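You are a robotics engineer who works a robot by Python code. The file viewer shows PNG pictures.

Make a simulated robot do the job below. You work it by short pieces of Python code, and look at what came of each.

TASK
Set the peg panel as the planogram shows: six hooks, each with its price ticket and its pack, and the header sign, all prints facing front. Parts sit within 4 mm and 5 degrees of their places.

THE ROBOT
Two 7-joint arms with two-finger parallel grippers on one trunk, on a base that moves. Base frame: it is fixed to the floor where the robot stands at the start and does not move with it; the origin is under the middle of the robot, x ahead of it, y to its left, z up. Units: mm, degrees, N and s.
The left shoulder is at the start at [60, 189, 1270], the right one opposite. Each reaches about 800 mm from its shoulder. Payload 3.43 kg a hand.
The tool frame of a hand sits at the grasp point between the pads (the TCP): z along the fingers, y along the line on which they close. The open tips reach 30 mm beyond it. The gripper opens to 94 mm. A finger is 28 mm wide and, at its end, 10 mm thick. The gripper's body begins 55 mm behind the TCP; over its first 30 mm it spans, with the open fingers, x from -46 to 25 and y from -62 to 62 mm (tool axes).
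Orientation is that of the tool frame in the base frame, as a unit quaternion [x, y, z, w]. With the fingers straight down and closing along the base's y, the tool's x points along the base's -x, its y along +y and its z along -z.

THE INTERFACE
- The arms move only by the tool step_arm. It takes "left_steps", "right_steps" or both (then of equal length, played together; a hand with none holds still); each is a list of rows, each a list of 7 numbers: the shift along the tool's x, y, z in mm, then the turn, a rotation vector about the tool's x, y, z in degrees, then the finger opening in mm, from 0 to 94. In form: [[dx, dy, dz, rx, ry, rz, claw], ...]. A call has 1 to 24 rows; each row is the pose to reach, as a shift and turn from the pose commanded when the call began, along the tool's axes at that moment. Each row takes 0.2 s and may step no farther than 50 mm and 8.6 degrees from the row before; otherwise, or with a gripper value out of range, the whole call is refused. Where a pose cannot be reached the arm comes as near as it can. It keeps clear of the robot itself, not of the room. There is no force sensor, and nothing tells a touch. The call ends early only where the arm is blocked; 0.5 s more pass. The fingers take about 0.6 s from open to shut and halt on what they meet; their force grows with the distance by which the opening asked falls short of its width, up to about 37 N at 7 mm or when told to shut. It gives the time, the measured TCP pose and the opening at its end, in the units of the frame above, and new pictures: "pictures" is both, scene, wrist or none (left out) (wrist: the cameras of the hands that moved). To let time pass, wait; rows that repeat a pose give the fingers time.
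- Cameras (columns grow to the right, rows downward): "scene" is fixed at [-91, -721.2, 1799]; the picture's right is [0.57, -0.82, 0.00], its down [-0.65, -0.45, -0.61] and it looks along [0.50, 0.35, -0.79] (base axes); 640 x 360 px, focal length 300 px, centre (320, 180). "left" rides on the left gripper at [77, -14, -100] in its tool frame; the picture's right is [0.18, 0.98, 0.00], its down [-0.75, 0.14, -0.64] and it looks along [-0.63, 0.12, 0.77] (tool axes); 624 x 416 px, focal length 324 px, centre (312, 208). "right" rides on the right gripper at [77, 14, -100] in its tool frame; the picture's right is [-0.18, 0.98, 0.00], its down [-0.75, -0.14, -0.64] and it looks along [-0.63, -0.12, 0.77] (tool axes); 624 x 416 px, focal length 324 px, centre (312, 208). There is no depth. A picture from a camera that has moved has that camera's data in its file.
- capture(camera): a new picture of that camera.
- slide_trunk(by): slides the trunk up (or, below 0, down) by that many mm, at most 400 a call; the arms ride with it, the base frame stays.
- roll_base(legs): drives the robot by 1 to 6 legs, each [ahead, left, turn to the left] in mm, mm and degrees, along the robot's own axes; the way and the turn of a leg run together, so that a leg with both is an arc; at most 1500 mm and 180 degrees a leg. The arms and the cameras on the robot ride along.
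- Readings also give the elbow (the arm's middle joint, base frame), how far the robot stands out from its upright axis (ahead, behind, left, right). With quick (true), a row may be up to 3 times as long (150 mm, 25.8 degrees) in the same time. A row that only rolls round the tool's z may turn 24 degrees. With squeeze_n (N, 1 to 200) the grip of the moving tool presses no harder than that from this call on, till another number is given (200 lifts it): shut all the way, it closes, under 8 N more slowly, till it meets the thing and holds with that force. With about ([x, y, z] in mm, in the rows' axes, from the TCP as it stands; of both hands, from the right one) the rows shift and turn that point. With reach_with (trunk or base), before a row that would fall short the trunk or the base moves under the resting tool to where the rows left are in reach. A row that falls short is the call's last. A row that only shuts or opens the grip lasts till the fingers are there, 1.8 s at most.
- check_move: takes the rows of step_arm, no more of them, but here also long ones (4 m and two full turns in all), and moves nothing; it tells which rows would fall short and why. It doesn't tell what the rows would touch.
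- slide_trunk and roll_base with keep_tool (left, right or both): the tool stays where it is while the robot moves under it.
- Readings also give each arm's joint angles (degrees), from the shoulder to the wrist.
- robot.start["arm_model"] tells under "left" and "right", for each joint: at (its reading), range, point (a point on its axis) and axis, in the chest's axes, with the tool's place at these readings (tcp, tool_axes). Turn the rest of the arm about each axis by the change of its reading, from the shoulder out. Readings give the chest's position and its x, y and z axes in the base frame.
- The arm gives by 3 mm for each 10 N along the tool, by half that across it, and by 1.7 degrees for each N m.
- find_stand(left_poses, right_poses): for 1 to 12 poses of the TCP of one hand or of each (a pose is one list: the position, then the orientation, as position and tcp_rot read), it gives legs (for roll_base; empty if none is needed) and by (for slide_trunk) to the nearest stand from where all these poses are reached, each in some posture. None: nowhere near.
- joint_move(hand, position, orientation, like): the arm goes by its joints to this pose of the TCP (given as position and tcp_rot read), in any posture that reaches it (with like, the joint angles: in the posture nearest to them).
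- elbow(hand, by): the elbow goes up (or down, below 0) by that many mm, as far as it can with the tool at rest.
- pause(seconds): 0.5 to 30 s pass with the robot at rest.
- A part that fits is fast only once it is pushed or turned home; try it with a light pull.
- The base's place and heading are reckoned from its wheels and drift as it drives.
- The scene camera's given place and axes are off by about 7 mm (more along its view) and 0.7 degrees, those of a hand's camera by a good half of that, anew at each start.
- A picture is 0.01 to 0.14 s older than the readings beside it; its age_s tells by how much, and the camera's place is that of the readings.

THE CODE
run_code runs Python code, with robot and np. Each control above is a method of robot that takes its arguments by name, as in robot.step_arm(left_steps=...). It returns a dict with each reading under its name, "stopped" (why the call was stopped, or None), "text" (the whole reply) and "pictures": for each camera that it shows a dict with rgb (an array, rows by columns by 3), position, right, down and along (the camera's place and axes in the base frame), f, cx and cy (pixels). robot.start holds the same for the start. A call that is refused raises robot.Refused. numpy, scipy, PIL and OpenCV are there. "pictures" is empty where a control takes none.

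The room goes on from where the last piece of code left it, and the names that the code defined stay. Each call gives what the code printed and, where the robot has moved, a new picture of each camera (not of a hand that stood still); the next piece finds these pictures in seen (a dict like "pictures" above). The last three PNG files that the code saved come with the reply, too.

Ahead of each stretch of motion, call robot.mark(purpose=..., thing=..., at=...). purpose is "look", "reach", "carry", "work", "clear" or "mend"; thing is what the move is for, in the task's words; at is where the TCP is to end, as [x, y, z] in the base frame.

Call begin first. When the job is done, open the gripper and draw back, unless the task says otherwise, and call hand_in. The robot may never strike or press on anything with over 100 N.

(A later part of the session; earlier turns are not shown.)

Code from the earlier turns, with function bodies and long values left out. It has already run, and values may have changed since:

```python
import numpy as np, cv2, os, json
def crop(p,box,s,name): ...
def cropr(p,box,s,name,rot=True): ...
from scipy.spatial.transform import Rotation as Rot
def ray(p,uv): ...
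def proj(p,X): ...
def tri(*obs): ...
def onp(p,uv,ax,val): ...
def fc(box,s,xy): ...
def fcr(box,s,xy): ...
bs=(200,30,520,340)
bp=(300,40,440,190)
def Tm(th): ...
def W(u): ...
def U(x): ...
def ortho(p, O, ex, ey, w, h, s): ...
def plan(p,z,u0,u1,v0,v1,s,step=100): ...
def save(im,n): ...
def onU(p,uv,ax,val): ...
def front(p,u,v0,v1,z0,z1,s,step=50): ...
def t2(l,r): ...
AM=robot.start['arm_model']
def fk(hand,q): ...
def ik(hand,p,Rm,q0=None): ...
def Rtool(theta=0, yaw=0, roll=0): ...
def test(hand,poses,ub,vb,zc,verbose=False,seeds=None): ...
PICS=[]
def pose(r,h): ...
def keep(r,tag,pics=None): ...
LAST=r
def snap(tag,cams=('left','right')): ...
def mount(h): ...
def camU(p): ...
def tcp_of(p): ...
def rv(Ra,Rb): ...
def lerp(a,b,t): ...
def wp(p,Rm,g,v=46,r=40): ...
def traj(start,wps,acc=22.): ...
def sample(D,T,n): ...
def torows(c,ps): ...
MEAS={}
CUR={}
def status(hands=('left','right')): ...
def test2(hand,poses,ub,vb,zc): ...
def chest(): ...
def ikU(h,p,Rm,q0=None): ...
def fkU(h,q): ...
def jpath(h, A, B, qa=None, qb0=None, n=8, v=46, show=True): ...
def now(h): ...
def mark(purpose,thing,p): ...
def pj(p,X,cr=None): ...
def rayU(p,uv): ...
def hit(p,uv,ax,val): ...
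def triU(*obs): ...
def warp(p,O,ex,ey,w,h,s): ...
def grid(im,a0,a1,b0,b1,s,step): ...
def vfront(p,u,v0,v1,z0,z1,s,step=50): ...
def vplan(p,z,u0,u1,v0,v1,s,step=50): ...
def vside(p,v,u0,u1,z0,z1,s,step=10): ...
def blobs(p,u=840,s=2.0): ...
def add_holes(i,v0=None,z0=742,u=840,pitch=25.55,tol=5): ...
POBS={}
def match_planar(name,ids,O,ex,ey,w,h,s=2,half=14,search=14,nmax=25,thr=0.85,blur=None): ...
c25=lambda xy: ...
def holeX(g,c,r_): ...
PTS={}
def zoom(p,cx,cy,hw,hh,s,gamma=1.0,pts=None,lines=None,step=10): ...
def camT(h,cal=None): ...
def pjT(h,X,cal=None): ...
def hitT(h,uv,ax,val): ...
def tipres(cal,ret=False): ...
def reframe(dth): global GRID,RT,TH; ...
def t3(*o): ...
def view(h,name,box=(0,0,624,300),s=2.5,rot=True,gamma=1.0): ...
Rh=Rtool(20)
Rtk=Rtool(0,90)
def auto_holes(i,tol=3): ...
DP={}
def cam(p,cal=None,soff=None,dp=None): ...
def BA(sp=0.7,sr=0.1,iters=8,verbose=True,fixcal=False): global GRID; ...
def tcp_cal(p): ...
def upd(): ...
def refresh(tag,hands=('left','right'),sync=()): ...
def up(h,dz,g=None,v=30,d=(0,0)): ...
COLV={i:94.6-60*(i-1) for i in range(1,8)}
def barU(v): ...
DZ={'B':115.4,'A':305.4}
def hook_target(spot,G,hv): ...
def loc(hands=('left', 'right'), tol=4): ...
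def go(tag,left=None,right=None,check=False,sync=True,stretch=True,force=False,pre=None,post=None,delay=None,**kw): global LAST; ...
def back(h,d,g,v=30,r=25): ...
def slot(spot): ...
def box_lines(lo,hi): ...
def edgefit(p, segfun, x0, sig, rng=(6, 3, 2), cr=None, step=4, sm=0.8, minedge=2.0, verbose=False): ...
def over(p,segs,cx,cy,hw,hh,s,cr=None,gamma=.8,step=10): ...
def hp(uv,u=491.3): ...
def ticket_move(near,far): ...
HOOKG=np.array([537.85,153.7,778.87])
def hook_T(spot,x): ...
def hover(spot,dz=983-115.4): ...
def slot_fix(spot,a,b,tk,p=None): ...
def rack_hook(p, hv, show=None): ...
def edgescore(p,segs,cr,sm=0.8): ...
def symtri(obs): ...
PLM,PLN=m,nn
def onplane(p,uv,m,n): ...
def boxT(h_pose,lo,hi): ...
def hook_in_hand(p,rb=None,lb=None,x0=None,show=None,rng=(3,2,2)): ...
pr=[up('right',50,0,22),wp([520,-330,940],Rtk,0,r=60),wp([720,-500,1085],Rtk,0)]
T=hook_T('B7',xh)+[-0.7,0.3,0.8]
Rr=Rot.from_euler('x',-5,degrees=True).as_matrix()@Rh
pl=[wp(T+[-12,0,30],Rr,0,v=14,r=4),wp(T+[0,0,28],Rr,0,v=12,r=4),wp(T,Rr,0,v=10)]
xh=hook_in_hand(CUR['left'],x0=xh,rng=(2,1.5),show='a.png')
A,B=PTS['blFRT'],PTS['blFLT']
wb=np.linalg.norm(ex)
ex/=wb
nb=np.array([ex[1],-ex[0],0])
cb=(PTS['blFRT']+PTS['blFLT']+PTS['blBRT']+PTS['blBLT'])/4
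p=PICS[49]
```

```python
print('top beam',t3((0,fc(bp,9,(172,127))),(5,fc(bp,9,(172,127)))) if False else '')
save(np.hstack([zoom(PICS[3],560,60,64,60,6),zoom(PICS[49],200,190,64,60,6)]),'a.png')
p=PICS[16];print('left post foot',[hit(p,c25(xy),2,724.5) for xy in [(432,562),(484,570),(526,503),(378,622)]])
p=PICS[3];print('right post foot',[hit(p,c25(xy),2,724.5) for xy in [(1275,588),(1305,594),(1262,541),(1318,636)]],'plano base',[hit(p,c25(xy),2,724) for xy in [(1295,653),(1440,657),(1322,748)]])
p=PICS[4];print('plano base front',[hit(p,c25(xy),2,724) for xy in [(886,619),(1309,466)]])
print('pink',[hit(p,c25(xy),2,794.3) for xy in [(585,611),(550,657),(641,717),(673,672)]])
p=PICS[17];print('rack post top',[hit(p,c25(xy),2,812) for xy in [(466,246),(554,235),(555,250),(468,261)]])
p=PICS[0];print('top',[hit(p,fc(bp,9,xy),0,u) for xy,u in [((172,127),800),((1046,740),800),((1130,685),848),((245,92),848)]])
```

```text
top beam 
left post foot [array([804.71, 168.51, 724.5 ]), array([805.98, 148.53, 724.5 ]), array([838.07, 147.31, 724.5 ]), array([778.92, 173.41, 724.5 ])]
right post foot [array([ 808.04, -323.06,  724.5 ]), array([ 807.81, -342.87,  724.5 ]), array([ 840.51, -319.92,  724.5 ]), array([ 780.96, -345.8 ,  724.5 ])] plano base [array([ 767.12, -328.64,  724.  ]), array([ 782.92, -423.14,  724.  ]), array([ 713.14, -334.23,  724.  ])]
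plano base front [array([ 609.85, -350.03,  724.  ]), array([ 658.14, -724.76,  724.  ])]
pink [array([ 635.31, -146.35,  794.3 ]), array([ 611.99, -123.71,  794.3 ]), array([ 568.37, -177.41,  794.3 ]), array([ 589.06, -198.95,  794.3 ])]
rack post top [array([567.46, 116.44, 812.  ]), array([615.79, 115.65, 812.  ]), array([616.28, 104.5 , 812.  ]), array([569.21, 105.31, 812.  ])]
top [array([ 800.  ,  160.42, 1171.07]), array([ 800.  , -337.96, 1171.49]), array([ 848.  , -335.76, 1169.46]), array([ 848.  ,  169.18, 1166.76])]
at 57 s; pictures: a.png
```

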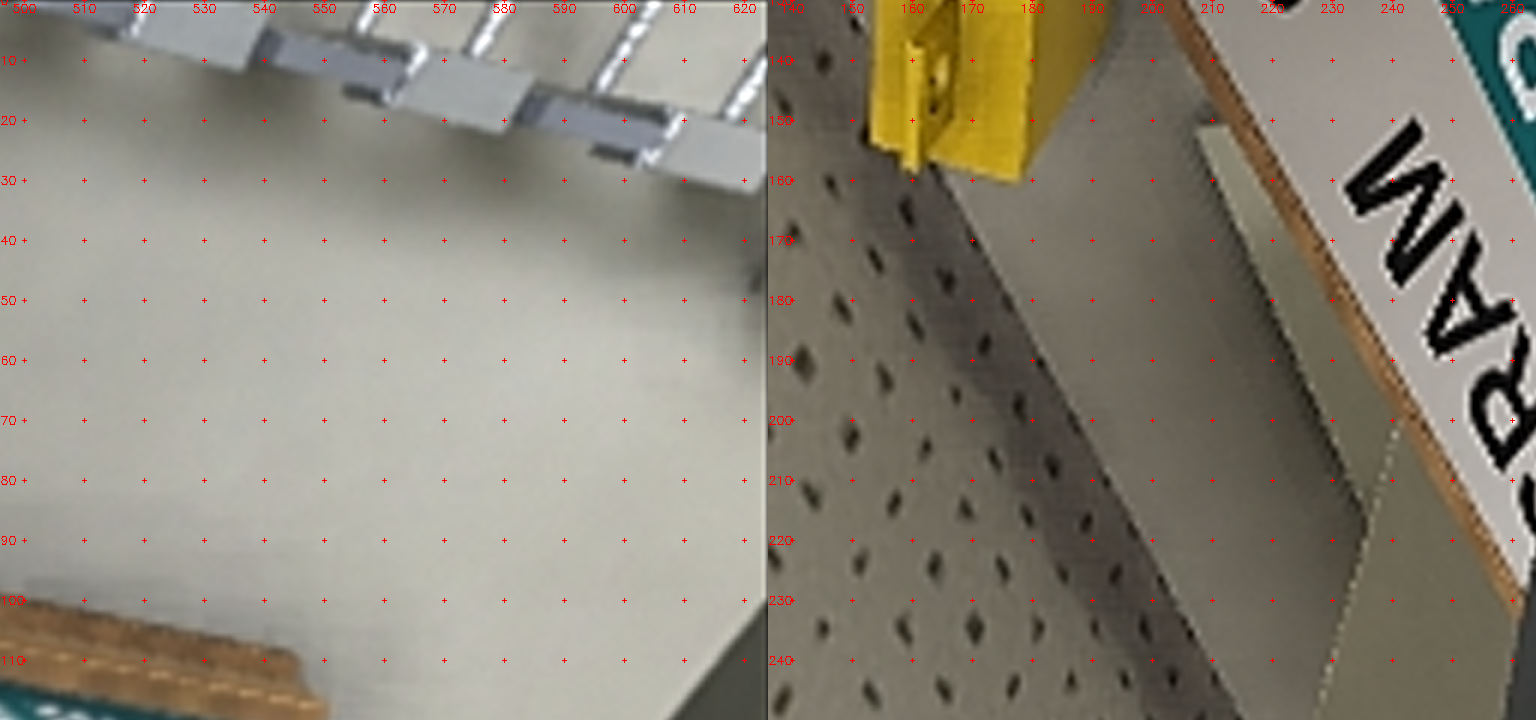

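```python
def Rz(a): return Rot.from_euler('z',a,degrees=True).as_matrix()
def Rx(a): return Rot.from_euler('x',a,degrees=True).as_matrix()
def Ry(a): return Rot.from_euler('y',a,degrees=True).as_matrix()
class Box:
    def __init__(s,name,lo,hi,p=np.zeros(3),Rm=np.eye(3)):
        lo,hi=np.minimum(lo,hi).astype(float),np.maximum(lo,hi).astype(float)
        s.n=name;s.h=(hi-lo)/2;s.R=np.array(Rm);s.c=np.array(p,float)+s.R@((lo+hi)/2);s._e=None;s.rad=np.linalg.norm(s.h)
    def sd(s,X):
        q=np.abs((X-s.c)@s.R)-s.h;return np.linalg.norm(np.maximum(q,0),axis=-1)+np.minimum(q.max(-1),0)
    def e(s):
        if s._e is None:
            s._e=np.concatenate([np.linspace(a,b,int(np.linalg.norm(b-a)/4)+2) for a,b in box_lines(-s.h,s.h)])@s.R.T+s.c
        return s._e
    def tf(s,p,Rm,name=None):
        b=Box(name or s.n,-s.h,s.h,p+Rm@s.c,Rm@s.R);b._e=s.e()@Rm.T+p;return b
PK={'blue':(612.9,13.8,-28,84.3),'purple':(557,-339.3,187.6,79.5),'red':(553,-568,-1,60),'green':(443,-642,90,70),'yellow':(944.4,-406,151,60),'orange':(941.5,-512,-88,70),'pink':(601.2,-161.6,-39+180,70)}
def pack_pose(n): return np.array([PK[n][0],PK[n][1],794.3]),Rz(PK[n][2])
def pack_boxes(n,p,Rm):
    w=PK[n][3]/2;return [Box(n,(-17,-w,-74.3),(17,w,0),p,Rm),Box(n+'tab',(-1.5,-16,0),(1.5,16,24),p,Rm)]
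def hook_boxes(n,v,du,dz,ticket):
    o=np.array([du,v,dz]);B=[Box(n+'holder',(489.5,-29.7,786.5),(502,29.7,810),o),Box(n+'upwire',(502,-2.3,797),(582,2.3,804.5),o),Box(n+'plate',(581,-15,752),(593.5,15,808),o),Box(n+'lowwire',(505,-2.3,753),(582,2.3,762),o)]
    if ticket: B.append(Box(n+'ticket',(492,-26,789),(498,26,824.5),o))
    return B
ONTABLE=set(PK);HUNG={};HOOKS={'B2':True,'B5':True,'B7':True};RACK=[357.7,425.7,493.7]
def hang_pose(spot,u=755): return np.array([u,COLV[int(spot[1])],854.3-115.4+DZ[spot[0]]])
plx=np.array([53.5,-413.7,0])/417.1;plz=np.array([773.4,-309.1,991.5])-np.array([636.5,-326.3,729]);plL=np.linalg.norm(plz);plz/=plL;plx-=plz*(plx@plz);plx/=np.linalg.norm(plx);RPL=np.array([np.cross(-plx,plz),-plx,plz]).T
def env(skip=(),hooks=None,hung=None,ontable=None):
    E=[Box('table',(385,-790,690),(1009,610,720)),Box('wall',(1009,-1200,0),(1100,1000,2200)),
       Box('postL',(802,146,720),(850,169,1171)),Box('postR',(802,-343,720),(850,-318,1171)),Box('backpanel',(835,-320,720),(850,148,1171)),Box('beam',(803,-320,1152),(850,148,1171)),
       Box('foot',(779,-347,720),(890,174,725)),Box('barB',(805,-320,894),(812,148,926)),Box('barA',(805,-320,1084),(812,148,1116)),
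       Box('clipL',(812,20,1171),(838,55,1205)),Box('clipR',(812,-250,1171),(838,-215,1205)),
       Box('plano',(0,-418,-5),(5,1,plL),np.array([636.5,-326.3,729]),RPL),Box('planobase',(0,-380,-4),(160,0,2),np.array([609.8,-350,724]),Rz(7.3)),
       Box('rackR',(566,103,720),(617,117,812)),Box('rackL',(566,530,720),(617,546,812)),Box('rackbar',(584,110,778),(591,540,811)),
       Box('sign',(752,214,730),(760,516,803)),Box('rail',(448,-368,720),(488,56,763))]
    for n in (ONTABLE if ontable is None else ontable): E+=pack_boxes(n,*pack_pose(n))
    for s,t in (HOOKS if hooks is None else hooks).items(): E+=hook_boxes(s,COLV[int(s[1])],221,DZ[s[0]],t)
    for v in RACK: E+=hook_boxes('rack%d'%v,v,0,2,False)
    for n,s in (HUNG if hung is None else hung).items(): E+=pack_boxes(n,hang_pose(s),np.eye(3))
    return [b for b in E if not b.n.startswith(tuple(skip))] if skip else E
_GB={}
def hand_boxes(h,g):
    k=(h,round(g))
    if k not in _GB:
        B=[Box('block',(-23.5,-48.5,-106),(23.5,48.5,-55)),Box('bump',(-46,-19,-100),(-23,19,-55))]
        for s in (-1,1): B+=[Box('tip',(-14,s*g/2,13),(14,s*(g/2+11),30)),Box('finger',(-14,s*(g/2-2),-55),(14,s*(g/2+15),13))]
        t,Rm=mount(h);B+=[Box('camera',(-20,-18,-28),(20,18,4),t,Rm),Box('bracket',(30,t[1]-14,-140),(85,t[1]+14,-110))]
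        _GB[k]=B
    return _GB[k]
def clear(h,p,Rm,g,E,q=None,load=(),base=None,lim=40):
    out={}
    def put(a,b,d):
        if d<lim: out[(a,b)]=min(out.get((a,b),1e9),d)
    for b in list(hand_boxes(h,g))+list(load):
        c=p+Rm@b.c;bb=None
        for e in E:
            if e.sd(c)-b.rad>lim: continue
            bb=bb or b.tf(p,Rm);d=e.sd(bb.e()).min()
            if e.rad<600: d=min(d,bb.sd(e.e()).min())
            put(b.n,e.n,d)
    caps=[('wrist',p-146*Rm[:,2],p-205*Rm[:,2],42)]
    if q is not None:
        c,Rc=base or chest();pts=[Rc@x+c for x in fk(h,q)[2]];caps+=[('forearm',pts[5],pts[4],45),('elbow',pts[4],pts[3],62)]
    for n,a,b,r_ in caps:
        X=np.linspace(a,b,12)
        for e in E: put(n,e.n,e.sd(X).min()-r_)
    return out
def worst(o,k=4): return [(a,b,round(float(d),1)) for (a,b),d in sorted(o.items(),key=lambda t:t[1])[:k]]
def merge(*os):
    m={}
    for o in os:
        for k,d in o.items(): m[k]=min(m.get(k,1e9),d)
    return m
def gripD(side,phi,cam_inner,st=12,zt=-20):
    # pack frame; side=+1: hand on the pack's left
    z=np.array([0,-side*np.sin(np.radians(phi)),-np.cos(np.radians(phi))]);x=np.array([0,-side*np.cos(np.radians(phi)),np.sin(np.radians(phi))])*(1 if cam_inner else -1)
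    return np.array([0,side*st,zt])-30*z,np.array([x,np.cross(z,x),z]).T
def gripB(th,cam_top,xt=6,zt=-25):
    Rm=Rtool(th,0,180 if cam_top else 0);return np.array([xt,0,zt])-30*Rm[:,2],Rm
def thread_path(spot,uend=752):
    o=np.array([0,COLV[int(spot[1])],DZ[spot[0]]-115.4]);return [o+x for x in ([690,0,866],[715,0,865],[728,0,863],[738,0,859.5],[uend,0,859],[uend,0,854.5])]
def evalgrip(n,spot,G,g,h='right',uend=752,hooks=None,hung=None):
    pp,pR=pack_pose(n);E=env(skip=(n,));a=clear(h,pp+pR@G[0],pR@G[1],g+16,E)
    E=env(skip=(n,),hooks=hooks,hung=hung);b=merge(*[clear(h,x+G[0],G[1],g+(8 if i==5 else 0),E) for i,x in enumerate(thread_path(spot,uend))])
    print(n,'pick',worst(a,3),'| hang',worst(b,4))
ALL={s:True for s in ('B2','B5','B7','A1','A4','A6')}
for hooks in (None,ALL):
    print('---')
    evalgrip('purple','B5',gripD(1,35,True,20),34,hooks=hooks)
    evalgrip('yellow','B2',gripD(1,35,True,13),34,hooks=hooks)
    for th in (55,70): 
        for top in (True,False): print(th,top,end=' ');evalgrip('red','B7',gripB(th,top),60,hooks=hooks,ontable=None) if False else evalgrip('red','B7',gripB(th,top),60,hooks=hooks)
```

```text
---
purple pick [('tip', 'rail', 37.5)] | hang [('block', 'barB', 4.5), ('finger', 'B5holder', 10.1), ('tip', 'B5lowwire', 13.9), ('finger', 'B5ticket', 14.6)]
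yellow pick [('bump', 'orangetab', 15.4), ('block', 'orangetab', 15.7), ('bump', 'orange', 23.2)] | hang [('block', 'postL', 1.9), ('finger', 'B2holder', 4.4), ('block', 'barB', 4.5), ('wrist', 'postL', 8.0)]
55 True red pick [('block', 'green', 10.8), ('finger', 'green', 12.6), ('block', 'greentab', 25.6)] | hang [('finger', 'plano', 0.7), ('block', 'B7holder', 8.6), ('tip', 'plano', 10.1), ('block', 'B7ticket', 11.4)]
55 False red pick [('block', 'green', 10.8), ('finger', 'green', 12.6), ('block', 'greentab', 25.6)] | hang [('bump', 'B7holder', -4.3), ('bump', 'B7ticket', -1.8), ('finger', 'plano', 0.7), ('bump', 'B7upwire', 8.2)]
70 True red pick [('finger', 'green', 5.3), ('block', 'green', 9.8), ('block', 'greentab', 25.6)] | hang [('finger', 'plano', 1.5), ('tip', 'plano', 9.7), ('block', 'plano', 20.4), ('finger', 'B7lowwire', 26.7)]
70 False red pick [('camera', 'table', -6.8), ('finger', 'green', 5.3), ('block', 'green', 9.8)] | hang [('finger', 'plano', 1.5), ('tip', 'plano', 9.7), ('bump', 'B7holder', 16.6), ('bump', 'B7ticket', 19.1)]
---
purple pick [('tip', 'rail', 37.5)] | hang [('block', 'barB', 4.5), ('finger', 'B5holder', 10.1), ('tip', 'B5lowwire', 13.9), ('finger', 'B5ticket', 14.6)]
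yellow pick [('bump', 'orangetab', 15.4), ('block', 'orangetab', 15.7), ('bump', 'orange', 23.2)] | hang [('block', 'postL', 1.9), ('finger', 'B2holder', 4.4), ('block', 'barB', 4.5), ('wrist', 'postL', 8.0)]
55 True red pick [('block', 'green', 10.8), ('finger', 'green', 12.6), ('block', 'greentab', 25.6)] | hang [('finger', 'plano', 0.7), ('block', 'B7holder', 8.6), ('tip', 'plano', 10.1), ('block', 'B7ticket', 11.4)]
55 False red pick [('block', 'green', 10.8), ('finger', 'green', 12.6), ('block', 'greentab', 25.6)] | hang [('bump', 'B7holder', -4.3), ('bump', 'B7ticket', -1.8), ('finger', 'plano', 0.7), ('bump', 'B7upwire', 8.2)]
70 True red pick [('finger', 'green', 5.3), ('block', 'green', 9.8), ('block', 'greentab', 25.6)] | hang [('finger', 'plano', 1.5), ('tip', 'plano', 9.7), ('block', 'plano', 20.4), ('finger', 'B7lowwire', 26.7)]
70 False red pick [('camera', 'table', -6.8), ('finger', 'green', 5.3), ('block', 'green', 9.8)] | hang [('finger', 'plano', 1.5), ('tip', 'plano', 9.7), ('bump', 'B7holder', 16.6), ('bump', 'B7ticket', 19.1)]
at 57 s; pictures: none, as the robot has not moved
```

```python
ZG={}
for h in ('left','right'):
    p,Rm,pts=fk(h,np.zeros(7));pts=np.array(pts);ZG[h]=(p,Rm,pts)
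    ax=[]
    for i in range(7):
        q=np.zeros(7);q[i]=1;ax.append(np.degrees(Rot.from_matrix(fk(h,q)[1]@Rm.T).as_rotvec()))
    print(h,np.round(pts).tolist(),np.round(p),np.round(Rm,2).tolist(),np.round(ax,2).tolist())
```

```text
left [[59.0, 189.0, -100.0], [59.0, 189.0, 0.0], [59.0, 189.0, 159.0], [93.0, 189.0, 318.0], [59.0, 189.0, 404.0], [58.0, 189.0, 588.0], [58.0, 189.0, 658.0]] [ 58. 189. 793.] [[1.0, 0.0, -0.0], [-0.0, 1.0, 0.0], [0.0, -0.0, 1.0]] [[-0.0, 0.0, 1.0], [-0.0, 1.0, -0.0], [-0.0, 1.0, -0.0], [-0.0, 1.0, -0.0], [0.0, -0.0, -1.0], [0.0, 1.0, -0.0], [0.0, -0.0, -1.0]]
right [[59.0, -188.0, -100.0], [59.0, -188.0, 0.0], [59.0, -188.0, 159.0], [93.0, -188.0, 318.0], [59.0, -188.0, 405.0], [58.0, -188.0, 588.0], [58.0, -188.0, 658.0]] [  58. -188.  793.] [[1.0, 0.0, -0.0], [-0.0, 1.0, 0.0], [0.0, -0.0, 1.0]] [[0.0, -0.0, -1.0], [0.0, 1.0, -0.0], [0.0, 1.0, -0.0], [0.0, 1.0, -0.0], [-0.0, 0.0, 1.0], [0.0, 1.0, -0.0], [-0.0, 0.0, 1.0]]
at 57 s; pictures: none, as the robot has not moved
```

```python
RG=np.array(AM['left']['range'])
Q3=np.arange(-24,94,4.)
def ik_all(h,p,Rm,base):
    c,Rc=base;pc=Rc.T@(np.asarray(p,float)-c);Rl=Rc.T@Rm;s1=1 if h=='left' else -1
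    w=pc-205*Rl[:,2]-np.array([59,188.8*s1,0]);yaw=np.arctan2(w[1],w[0]);r=np.hypot(w[0],w[1]);D=np.hypot(r,w[2]);aw=np.arctan2(r,w[2])
    a3=np.radians(Q3)+np.arctan2(34,159);ex=162.6*np.sin(a3);ez=159+162.6*np.cos(a3);L1=np.hypot(ex,ez);a1=np.arctan2(ex,ez);L2=272.2;b2=np.arctan2(-34.5,270)
    ca=(L1**2+D*D-L2**2)/(2*L1*D);ok=abs(ca)<0.997
    if not ok.any(): return np.zeros((0,7))
    L1,a1,ca,q3=L1[ok],a1[ok],ca[ok],Q3[ok]
    au=aw-np.arccos(ca);q2=np.degrees(au-a1);af=np.arctan2(r-L1*np.sin(au),w[2]-L1*np.cos(au));af=np.where(af<-1.5,af+2*np.pi,af);ph=af-b2;q4=np.degrees(ph)-q2-q3
    M0=Tm(yaw).T@Rl;cs,sn=np.cos(ph),np.sin(ph)
    M=np.stack([cs[:,None]*M0[0]-sn[:,None]*M0[2],np.tile(M0[1],(len(ph),1)),sn[:,None]*M0[0]+cs[:,None]*M0[2]],1)
    out=[]
    for sg in (1,-1):
        b=sg*np.arccos(np.clip(M[:,2,2],-1,1));a=np.arctan2(sg*M[:,1,2],sg*M[:,0,2]);g=np.arctan2(sg*M[:,2,1],-sg*M[:,2,0])
        out.append(np.c_[np.full(len(q2),np.degrees(yaw)*s1),q2,q3,q4,-s1*np.degrees(a),np.degrees(b),-s1*np.degrees(g)])
    Q=np.vstack(out);return Q[marg(Q)>0]
def marg(Q): return np.minimum(Q-RG[:,0],RG[:,1]-Q)[:,[0,1,3,4,5,6]].min(1)
def stand(u,v,z,yaw=0): return np.array([u,v,z],float),Rz(yaw)
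def best(h,p,Rm,base):
    Q=ik_all(h,p,Rm,base);o=[]
    for sg in (1,-1):
        S_=Q[Q[:,5]*sg>0]
        if len(S_):
            sc=np.minimum(marg(S_),25)-0.02*abs(S_[:,2]-20);o.append(np.round(S_[sc.argmax()]).astype(int).tolist())
    return o
B0=chest();print(B0[0],best('left',*MEAS['left'],B0),LAST['left_joint angles'])
def show(n,spot,G,h,bases,uend=752):
    pp,pR=pack_pose(n);tp=thread_path(spot,uend)
    for b in bases:
        print(n,h,b[0],'pick',best(h,pp+pR@G[0],pR@G[1],b),'| hang',best(h,tp[0]+G[0],G[1],b),best(h,tp[-1]+G[0],G[1],b))
B1=stand(248,-80,1270,-0.4)
for ci in (True,False): show('purple','B5',gripD(1,35,ci,20),'right',[B1,stand(248,-80,1170),stand(330,-80,1270)])
for th in (55,70):
    for top in (True,False): print(th,top);show('red','B7',gripB(th,top),'right',[B1,stand(248,-80,1150),stand(150,-250,1200)])
```

```text
[ 246.51  -76.78 1267.4 ] [[-43, 71, 20, 46, -23, 27, 63], [-43, 83, -8, 66, 154, -24, -113]] [-43.5, 88.8, -20.0, 71.8, 154.4, -23.6, -113.3]
purple right [ 248.  -80. 1270.] pick [[39, 94, -8, 95, 43, 35, -1], [39, 61, 80, 15, -151, -54, -160]] | hang [[-36, 89, -8, 72, -35, 55, -27], [-36, 87, -4, 70, 145, -55, 153]] [[-32, 99, -4, 40, 148, -68, 140]]
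purple right [ 248.  -80. 1170.] pick [[40, 76, -8, 112, 42, 35, 1], [40, 32, 88, 35, -152, -56, -160]] | hang [[-36, 68, 0, 81, 147, -57, 151]] [[-32, 78, 0, 60, 148, -66, 142]]
purple right [ 330.  -80. 1270.] pick [[50, 80, 20, 91, 43, 27, -12], [50, 94, -8, 107, -133, -25, 163]] | hang [[-43, 83, -8, 93, -37, 44, -13], [-43, 54, 60, 39, 149, -56, 157]] [[-37, 89, -8, 76, -36, 52, -23], [-37, 75, 24, 54, 146, -55, 154]]
purple right [ 248.  -80. 1270.] pick [[39, 62, 68, 33, 31, 49, -165], [39, 80, 20, 78, -139, -37, 2]] | hang [[-36, 89, -8, 72, -35, 55, 153], [-36, 87, -4, 70, 145, -55, -27]] [[-32, 99, -4, 40, 148, -68, -40]]
purple right [ 248.  -80. 1170.] pick [[40, 39, 68, 57, 32, 48, -165], [40, 66, 12, 100, -139, -36, 2]] | hang [[-36, 68, 0, 81, 147, -57, -29]] [[-32, 78, 0, 60, 148, -66, -38]]
purple right [ 330.  -80. 1270.] pick [[50, 94, -8, 107, 47, 25, 163], [50, 80, 20, 91, -137, -27, -12]] | hang [[-43, 66, 28, 70, -35, 47, 164], [-43, 83, -8, 93, 143, -44, -13]] [[-37, 89, -8, 76, -36, 52, 157], [-37, 87, -4, 74, 145, -52, -23]]
55 True
red right [ 248.  -80. 1270.] pick [[78, 75, 76, 15, 92, 53, 17], [78, 75, 76, 15, -88, -53, -163]] | hang [] []
red right [ 248.  -80. 1150.] pick [[79, 37, 88, 42, 93, 53, 16], [79, 36, 92, 37, -89, -53, -161]] | hang [] []
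red right [ 150. -250. 1200.] pick [[39, 95, -4, 122, -30, -82, 161]] | hang [[-30, 35, 92, 28, -134, 35, -21], [-30, 35, 92, 28, 46, -35, 159]] [[-26, 51, 72, 29, -137, 31, -23], [-26, 50, 76, 23, 46, -30, 154]]
55 False
red right [ 248.  -80. 1270.] pick [[78, 75, 76, 15, 92, 53, -163], [78, 91, 20, 74, -74, -56, -7]] | hang [[-2, 82, 20, 109, 1, -86, 1]] [[-1, 81, 20, 96, 1, -72, 0]]
red right [ 248.  -80. 1150.] pick [[79, 37, 88, 42, 93, 53, -164], [79, 69, 20, 100, -72, -57, -10]] | hang [[-1, 49, 36, 120, 1, -80, 0]] [[-1, 58, 20, 117, 1, -71, 0]]
red right [ 150. -250. 1200.] pick [[39, 82, 20, 108, -31, -80, -18]] | hang [[-30, 35, 92, 28, -134, 35, 159], [-30, 65, 20, 94, 31, -55, 0]] [[-26, 50, 76, 23, -134, 30, 154], [-26, 70, 20, 79, 31, -45, -7]]
70 True
red right [ 248.  -80. 1270.] pick [[83, 93, 60, 13, -88, -69, -166]] | hang [] []
red right [ 248.  -80. 1150.] pick [[84, 52, 92, 21, -89, -69, -163]] | hang [] []
red right [ 150. -250. 1200.] pick [[44, 107, -8, 115, -40, -96, 157]] | hang [[-33, 48, 92, 21, -141, 54, -13], [-33, 48, 92, 21, 39, -54, 167]] [[-28, 61, 80, 10, -142, 46, -18], [-28, 61, 80, 10, 38, -46, 162]]
70 False
red right [ 248.  -80. 1270.] pick [[83, 103, 20, 59, -82, -70, -2]] | hang [[-2, 67, 72, 59, 1, -89, 0]] [[-1, 90, 24, 86, 1, -90, 0]]
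red right [ 248.  -80. 1150.] pick [[84, 79, 20, 90, -80, -71, -10]] | hang [[-1, 36, 76, 88, 1, -90, 0]] [[-1, 59, 40, 101, 1, -89, 0]]
red right [ 150. -250. 1200.] pick [[44, 81, 44, 81, -40, -90, -18]] | hang [[-33, 48, 92, 21, -141, 54, 167], [-33, 75, 20, 90, 32, -75, 3]] [[-28, 61, 80, 10, -142, 46, 162], [-28, 78, 20, 75, 29, -65, -3]]
at 57 s; pictures: none, as the robot has not moved
```

```python
def pickcheck(n,G,h,b,g,lift=0):
    pp,pR=pack_pose(n);E=env(skip=(n,));p=pp+pR@G[0]+[0,0,lift];Rm=pR@G[1]
    for q in best(h,p,Rm,b): print(n,h,b[0],q,worst(clear(h,p,Rm,g,E,q=q,base=b),4))
for phi in (28,33):
    G=gripD(1,phi,True,19 if phi==28 else 16,-22);print(phi);evalgrip('yellow','B2',G,34,uend=748)
    for h,bs_ in (('left',[stand(380,-400,1270),stand(380,-450,1200),stand(400,-380,1320)]),('right',[stand(330,-80,1200),stand(340,-200,1270),stand(380,-100,1270),stand(380,-400,1270)])):
        for b in bs_: pickcheck('yellow',G,h,b,50)
    tp=thread_path('B2',748)
    for h,b in (('left',stand(380,-400,1270)),('left',stand(340,-80,1270)),('right',stand(380,-80,1270)),('right',stand(380,50,1270))): print('hang',h,b[0],best(h,tp[0]+G[0],G[1],b),best(h,tp[-1]+G[0],G[1],b))
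GA=(np.array([0,0,17.]),Rtool(0))
evalgrip('orange','A6',GA,70,hooks=dict(HOOKS,A6=False))
for b in (stand(380,-400,1270),stand(380,-100,1270),stand(400,-150,1270),stand(380,-250,1270)):
    pickcheck('orange',GA,'right',b,84);tp=thread_path('A6');print('hang',best('right',tp[-1]+GA[0],GA[1],b))
```

```text
28
yellow pick [('bump', 'orangetab', 17.1), ('block', 'orangetab', 21.2), ('finger', 'orange', 25.8)] | hang [('finger', 'B2holder', 3.7), ('finger', 'B2ticket', 8.2), ('block', 'B2holder', 8.5), ('block', 'barB', 8.5)]
yellow left [ 380. -450. 1200.] [-30, 93, -8, 58, -41, 46, -58] [('forearm', 'plano', 13.9), ('bump', 'orangetab', 17.1), ('block', 'orangetab', 21.2), ('finger', 'orange', 25.8)]
yellow left [ 380. -450. 1200.] [-30, 93, -8, 58, 139, -46, 122] [('forearm', 'plano', 13.8), ('bump', 'orangetab', 17.1), ('block', 'orangetab', 21.2), ('finger', 'orange', 25.8)]
yellow right [ 340. -200. 1270.] [15, 106, -8, 44, 45, 40, 69] [('forearm', 'plano', 10.6), ('bump', 'orangetab', 17.1), ('block', 'orangetab', 21.2), ('finger', 'orange', 25.8)]
yellow right [ 340. -200. 1270.] [15, 99, 12, 27, -138, -43, -108] [('forearm', 'plano', 7.7), ('bump', 'orangetab', 17.1), ('block', 'orangetab', 21.2), ('finger', 'orange', 25.8)]
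yellow right [ 380. -100. 1270.] [27, 106, -8, 44, 41, 45, 60] [('forearm', 'plano', 15.7), ('bump', 'orangetab', 17.1), ('block', 'orangetab', 21.2), ('finger', 'orange', 25.8)]
yellow right [ 380. -100. 1270.] [27, 104, -4, 42, -139, -45, -120] [('forearm', 'plano', 15.3), ('bump', 'orangetab', 17.1), ('block', 'orangetab', 21.2), ('finger', 'orange', 25.8)]
yellow right [ 380. -400. 1270.] [-9, 85, 20, 50, 74, 23, 59] [('bump', 'orangetab', 17.1), ('forearm', 'plano', 20.8), ('block', 'orangetab', 21.2), ('finger', 'orange', 25.8)]
yellow right [ 380. -400. 1270.] [-9, 85, 20, 50, -106, -23, -121] [('bump', 'orangetab', 17.1), ('forearm', 'plano', 20.7), ('block', 'orangetab', 21.2), ('finger', 'orange', 25.8)]
hang left [ 380. -400. 1270.] [[56, 84, -8, 82, 21, 47, 16], [56, 80, 0, 78, -159, -48, -164]] [[51, 90, -8, 68, 22, 54, 23], [51, 87, 0, 63, -159, -55, -157]]
hang left [ 340.  -80. 1270.] [[11, 64, 20, 105, 96, 28, -19], [11, 27, 92, 46, -124, -34, -154]] [[9, 67, 20, 91, 76, 29, 5], [9, 42, 76, 42, -128, -36, -146]]
hang right [ 380.  -80. 1270.] [] [[-54, 95, 4, 34, 163, -71, 153]]
hang right [ 380.   50. 1270.] [[-50, 80, -8, 99, -31, 35, -10], [-50, 52, 52, 56, 155, -44, 162]] [[-44, 85, -8, 86, -30, 42, -18], [-44, 70, 24, 66, 151, -45, 159]]
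33
yellow pick [('bump', 'orangetab', 15.4), ('block', 'orangetab', 15.4), ('bump', 'orange', 24.2)] | hang [('block', 'postL', 5.7), ('finger', 'B2holder', 6.0), ('block', 'barB', 8.5), ('finger', 'B2ticket', 10.5)]
yellow left [ 380. -450. 1200.] [-32, 95, -8, 55, -45, 50, -54] [('forearm', 'plano', 1.9), ('bump', 'orangetab', 15.4), ('block', 'orangetab', 15.4), ('bump', 'orange', 24.2)]
yellow left [ 380. -450. 1200.] [-32, 84, 20, 33, 137, -53, 122] [('forearm', 'plano', -0.3), ('bump', 'orangetab', 15.4), ('block', 'orangetab', 15.4), ('bump', 'orange', 24.2)]
yellow right [ 340. -200. 1270.] [17, 108, -8, 41, 51, 43, 63] [('forearm', 'plano', 0.3), ('bump', 'orangetab', 15.4), ('block', 'orangetab', 15.4), ('bump', 'orange', 24.2)]
yellow right [ 340. -200. 1270.] [17, 102, 8, 29, -131, -45, -115] [('forearm', 'plano', -4.2), ('bump', 'orangetab', 15.4), ('block', 'orangetab', 15.4), ('bump', 'orange', 24.2)]
yellow right [ 380. -100. 1270.] [29, 109, -8, 40, 46, 50, 56] [('forearm', 'plano', -0.9), ('bump', 'orangetab', 15.4), ('block', 'orangetab', 15.4), ('bump', 'orange', 24.2)]
yellow right [ 380. -100. 1270.] [29, 104, 4, 31, -136, -51, -122] [('forearm', 'plano', -0.4), ('bump', 'orangetab', 15.4), ('block', 'orangetab', 15.4), ('bump', 'orange', 24.2)]
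yellow right [ 380. -400. 1270.] [-7, 86, 20, 51, 86, 26, 46] [('forearm', 'plano', 9.7), ('bump', 'orangetab', 15.4), ('block', 'orangetab', 15.4), ('bump', 'orange', 24.2)]
yellow right [ 380. -400. 1270.] [-7, 86, 20, 51, -94, -26, -134] [('forearm', 'plano', 9.7), ('bump', 'orangetab', 15.4), ('block', 'orangetab', 15.4), ('bump', 'orange', 24.2)]
hang left [ 380. -400. 1270.] [[57, 87, -8, 76, 21, 55, 16], [57, 84, 0, 72, -159, -55, -164]] [[52, 90, 0, 56, -158, -63, -157]]
hang left [ 340.  -80. 1270.] [[13, 66, 20, 103, 90, 32, -16], [13, 30, 92, 43, -123, -39, -157]] [[11, 77, 4, 98, 77, 33, 2], [11, 43, 84, 29, -129, -44, -145]]
hang right [ 380.  -80. 1270.] [[-61, 88, 8, 44, 164, -70, 161]] []
hang right [ 380.   50. 1270.] [[-52, 83, -8, 95, -30, 42, -10], [-52, 56, 52, 51, 154, -52, 163]] [[-46, 87, -8, 81, -31, 48, -18], [-46, 71, 28, 57, 151, -53, 159]]
orange pick [('finger', 'wall', 9.0), ('tip', 'wall', 13.0), ('block', 'wall', 18.2)] | hang [('finger', 'A6holder', 3.3), ('bump', 'beam', 5.0), ('bump', 'A6plate', 5.1), ('block', 'A6holder', 5.6)]
orange right [ 380. -400. 1270.] [-9, 99, -8, 51, 0, 38, 97] [('finger', 'wall', 10.0), ('tip', 'wall', 14.0), ('block', 'wall', 18.2), ('forearm', 'wall', 22.4)]
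hang [[-51, 58, -8, 85, 0, 46, 51]]
hang [[-15, 24, 20, 116, 0, 20, 15]]
orange right [ 400. -150. 1270.] [20, 102, -12, 51, 0, 39, 68] [('finger', 'wall', 10.0), ('tip', 'wall', 14.0), ('block', 'wall', 18.2), ('forearm', 'wall', 24.5)]
hang [[-24, 23, 20, 117, 0, 20, 24]]
orange right [ 380. -250. 1270.] [8, 99, -8, 51, 0, 38, 80] [('finger', 'wall', 10.0), ('tip', 'wall', 14.0), ('block', 'wall', 18.2), ('forearm', 'wall', 21.1)]
hang [[-37, 32, 16, 102, 0, 30, 37]]
at 57 s; pictures: none, as the robot has not moved
```

```python
def pathclear(h,wps,E=None,load=(),g0=None,arm=True,k=5,start=None):
    E=env() if E is None else E
    s=start or now(h);s=(s[0],s[1],s[2] if g0 is None else g0)
    D,T_=traj(s,wps);ps=sample(D,T_,int(T_[-1]*3)+2);b=chest();q=np.array(LAST[h+'_joint angles']);o=[]
    for p,Rm,g in ps:
        Q=ik_all(h,p,Rm,b) if arm else []
        if len(Q): q=Q[np.abs((Q-q)*[1,1,2,1,1,1,1]).sum(1).argmin()]
        o.append(clear(h,p,Rm,max(g,3),E,q=q if len(Q) else None,load=load,base=b))
    print(h,'clearance',worst(merge(*o),k),'end q',np.round(q))
H=hover('B7')+[0,0,2]
pl=[back('left',80,24,r=20),wp([630,-170,990],Rh,24),wp([600,260,930],Rh,24,r=60),wp([520,357.7,850],Rh,24)]
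pr=[wp([700,-330,1075],Rtk,0,r=40),wp(H+[-2,-10,45],Rtk,0,r=20),wp(H,Rtk,0,v=22)]
TKLOAD=[Box('ticket',(-27,-2,18),(25,2,55))]
pathclear('left',pl,env(skip=('B7',)),g0=22);pathclear('right',pr,env(skip=('B7ticket',)),load=TKLOAD)
go('x',left=pl,right=pr,pre=dict(left=20),delay=dict(right=8),check=2)
```

```text
left clearance [('block', 'plano', 14.0), ('tip', 'rack357upwire', 14.2), ('tip', 'rack357holder', 15.9), ('finger', 'plano', 21.0), ('tip', 'rack425holder', 22.2)] end q [ 60.  80.  -8. 123. -37. -30. -26.]
right clearance [('ticket', 'B7holder', 4.6), ('ticket', 'B7upwire', 10.9), ('ticket', 'plano', 29.4), ('tip', 'B7holder', 29.6), ('tip', 'B7upwire', 35.1)] end q [ -0.  52.   4. 101.   0.  23. -90.]
x 21 rows: every row is in reach
0 [[750, -265, 917], [721, -497, 1087]]
1 [[746, -264, 929], [721, -497, 1087]]
2 [[737, -262, 955], [721, -497, 1087]]
3 [[726, -258, 982], [721, -497, 1087]]
4 [[697, -234, 992], [721, -497, 1087]]
5 [[665, -203, 991], [721, -497, 1087]]
6 [[637, -168, 989], [721, -497, 1087]]
7 [[627, -126, 984], [721, -497, 1087]]
8 [[624, -82, 978], [721, -497, 1087]]
9 [[621, -38, 972], [720, -490, 1086]]
10 [[618, 6, 965], [718, -472, 1085]]
11 [[615, 50, 959], [714, -444, 1083]]
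12 [[612, 94, 953], [710, -412, 1081]]
13 [[608, 138, 947], [706, -379, 1078]]
14 [[605, 182, 941], [703, -347, 1075]]
15 [[601, 226, 933], [704, -317, 1063]]
16 [[588, 266, 919], [710, -292, 1043]]
17 [[568, 299, 898], [715, -276, 1023]]
18 [[544, 328, 874], [716, -271, 1006]]
19 [[527, 350, 857], [717, -267, 992]]
20 [[520, 358, 850], [717, -266, 985]]
at 57 s; pictures: scene
```

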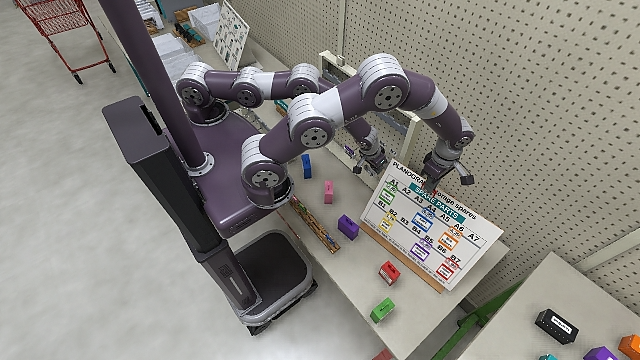

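```python
mark('carry','red price ticket to B7; left hand lets go of the hook',H)
go('tkB7',left=pl,right=pr,pre=dict(left=20),delay=dict(right=8))
loc(('right',),6);loc(tol=4)
save(np.hstack([zoom(CUR['right'],310,85,22,26,18,1.0,step=5),vplan(CUR['right'],921.7,700,825,-305,-225,7.49,10)[:936]]),'a.png')
xr=rack_hook(CUR['left'],357.7,'b.png');print(xr)
```

```text
21 rows, t 63.1
tkB7 {'left': 52, 'right': 53}
  left meas [519.59 356.8  851.57] -cmd [-0.41 -0.9   1.57] rot [-0.01 -0.01 -0.18] grip 23.3 q [60.0, 76.6, -3.4, 121.7, -35.7, -30.4, -26.2]
  right meas [ 717.15 -266.75  982.04] -cmd [ 0.26 -0.85 -2.96] rot [-0.31  0.28 -0.22] grip 2.8 q [0.0, 47.0, 13.6, 95.5, -0.6, 24.1, -90.0]
holes 53 22 22
  right loc [ 717.48 -266.01  981.54] -cmd [ 0.59 -0.11 -3.46] rot [-0.27  0.23 -0.16] dp [ 0.17  0.66 -0.59  0.05 -0.04 -0.06]
holes 52 8 8
holes 53 21 21
  left loc [519.38 356.68 851.15] -cmd [-0.62 -1.02  1.15] rot [-0.03  0.04 -0.14] dp [-0.15 -0.1  -0.33  0.03  0.05 -0.03]
  right loc [ 717.46 -266.02  981.56] -cmd [ 0.57 -0.12 -3.44] rot [-0.27  0.23 -0.16] dp [ 0.14  0.65 -0.57  0.05 -0.04 -0.06]
edges 28 med res 0.28 sd [0.26 0.12 0.46]
[-0.59 -0.53 -0.01]
at 63 s; pictures: scene, right, left, a.png, b.png
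```

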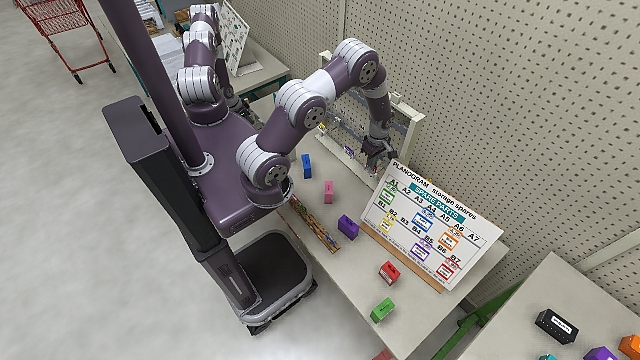

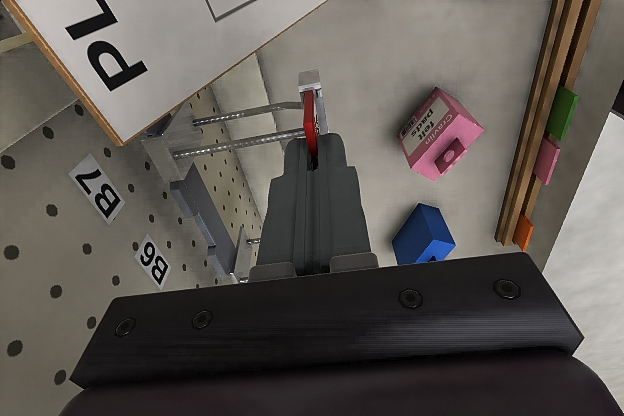

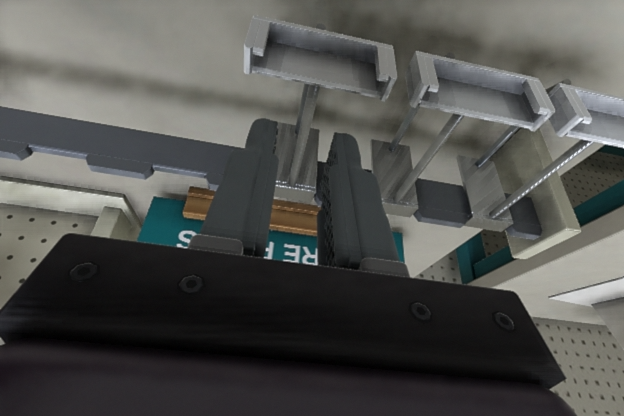

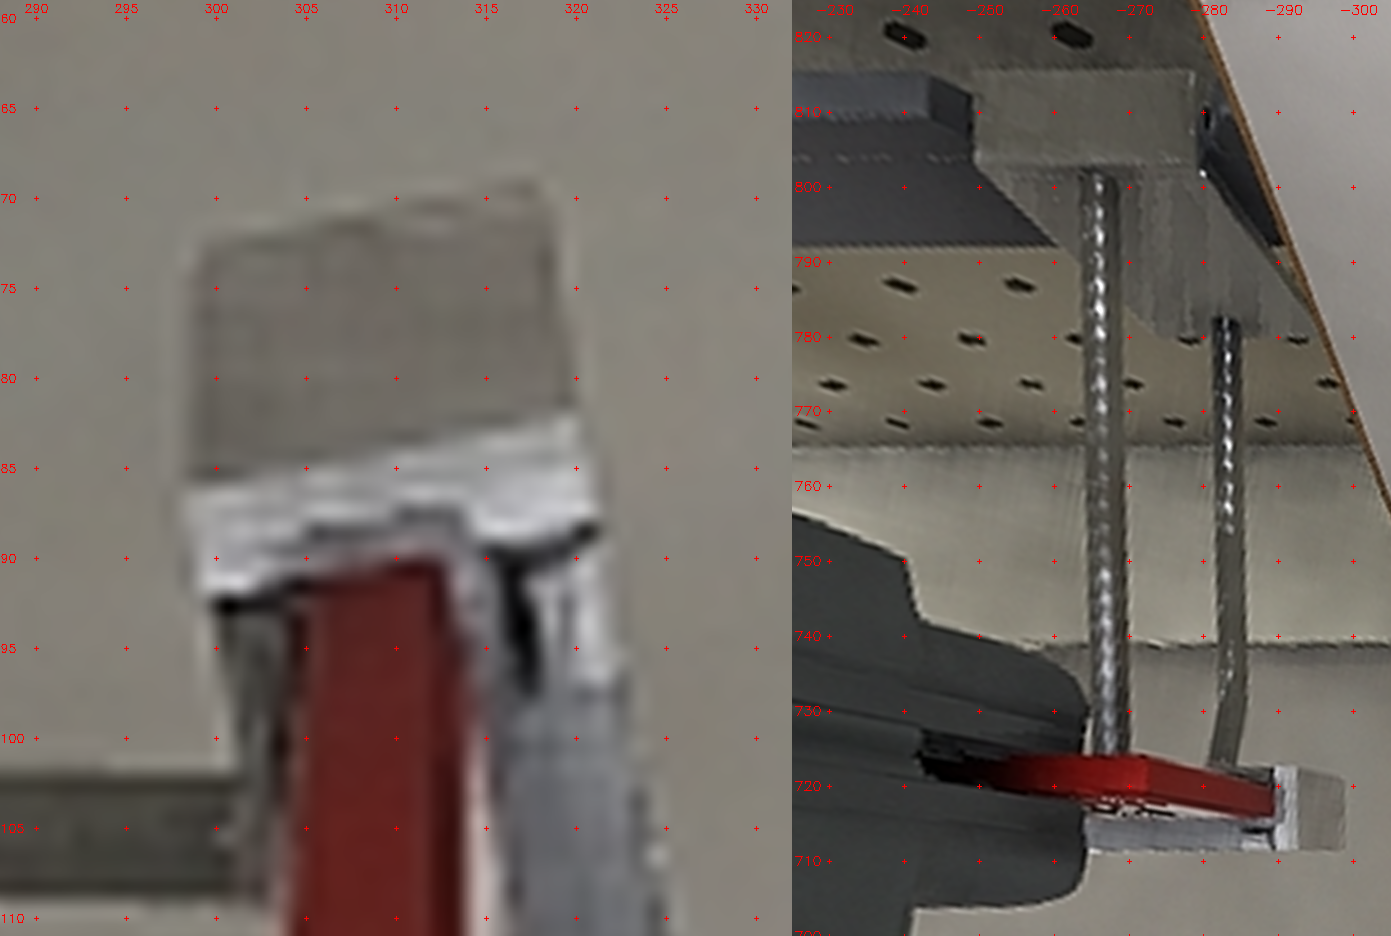

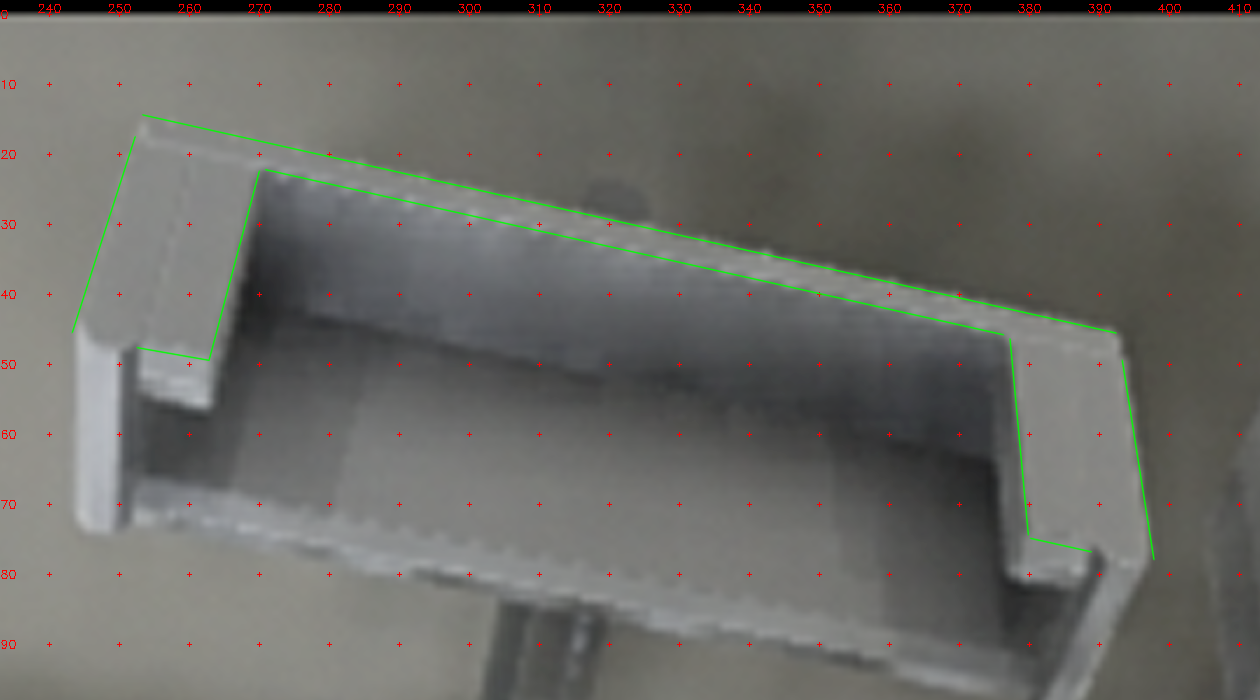

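```python
def slot_fix(spot,a,b,tk,zt=53.2,h='right',p=None):
    p=p or CUR[h];z=921.7-115.4+DZ[spot[0]]
    A,B=hit(p,a,2,z),hit(p,b,2,z);w=(A+B)/2
    tp,tR=tcp_cal(p);c=tp+tR@hitT(h,tk,2,zt)
    print('wall',A,B,'len',np.linalg.norm(A-B).round(2),'ticket corner',c,'diff',c-w)
    return w,c
w,c=slot_fix('B7',(298.0,86.0),(320.3,81.7),(308.8,90.2),54.8)
Pr=MEAS['right'][0]+np.array([0.2,3.7,0])-(c-w)*[1,1,0];print(Pr)
Gp=HOOKG+[0,204,0]+xr-[0,-0.24,-0.47]
mark('carry','red price ticket into its holder; left hand to the next hook',[Pr[0],Pr[1],972.5])
go('insB7',left=[wp([526,Gp[1],825],Rh,24,v=25,r=10),wp(Gp,Rh,24,v=20)],right=[wp([Pr[0],Pr[1],981],MEAS['right'][1],0,v=4,r=1),wp([Pr[0],Pr[1],972.5],MEAS['right'][1],0,v=4)])
loc(('right',),5)
save(zoom(CUR['right'],310,90,22,26,18,1.0,step=5),'a.png');save(zoom(CUR['left'],315,165,150,85,5),'b.png')
```

```text
wall [ 722.72 -292.59  921.7 ] [ 711.42 -292.69  921.7 ] len 11.3 ticket corner [ 717.41 -291.38  926.86] diff [0.34 1.26 5.16]
[ 717.32 -263.57  981.56]
5 rows, t 64.4
insB7 {'left': 54, 'right': 55}
  left meas [537.04 357.4  778.1 ] -cmd [-0.21 -0.   -1.24] rot [ 0.06 -0.08 -0.11] grip 23.3 q [57.1, 89.4, -3.0, 107.1, -35.4, -29.7, -23.3]
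  right meas [ 716.72 -263.65  971.61] -cmd [-0.6  -0.07 -0.89] rot [ 0.05 -0.06  0.02] grip 2.8 q [-0.4, 48.0, 14.0, 95.0, -0.7, 23.1, -89.6]
holes 55 23 23
  right loc [ 716.69 -263.45  972.97] -cmd [-0.63  0.13  0.47] rot [0.02 0.02 0.03] dp [ 0.01  0.35  1.47 -0.08  0.03 -0.  ]
at 64 s; pictures: scene, right, left, a.png, b.png
```

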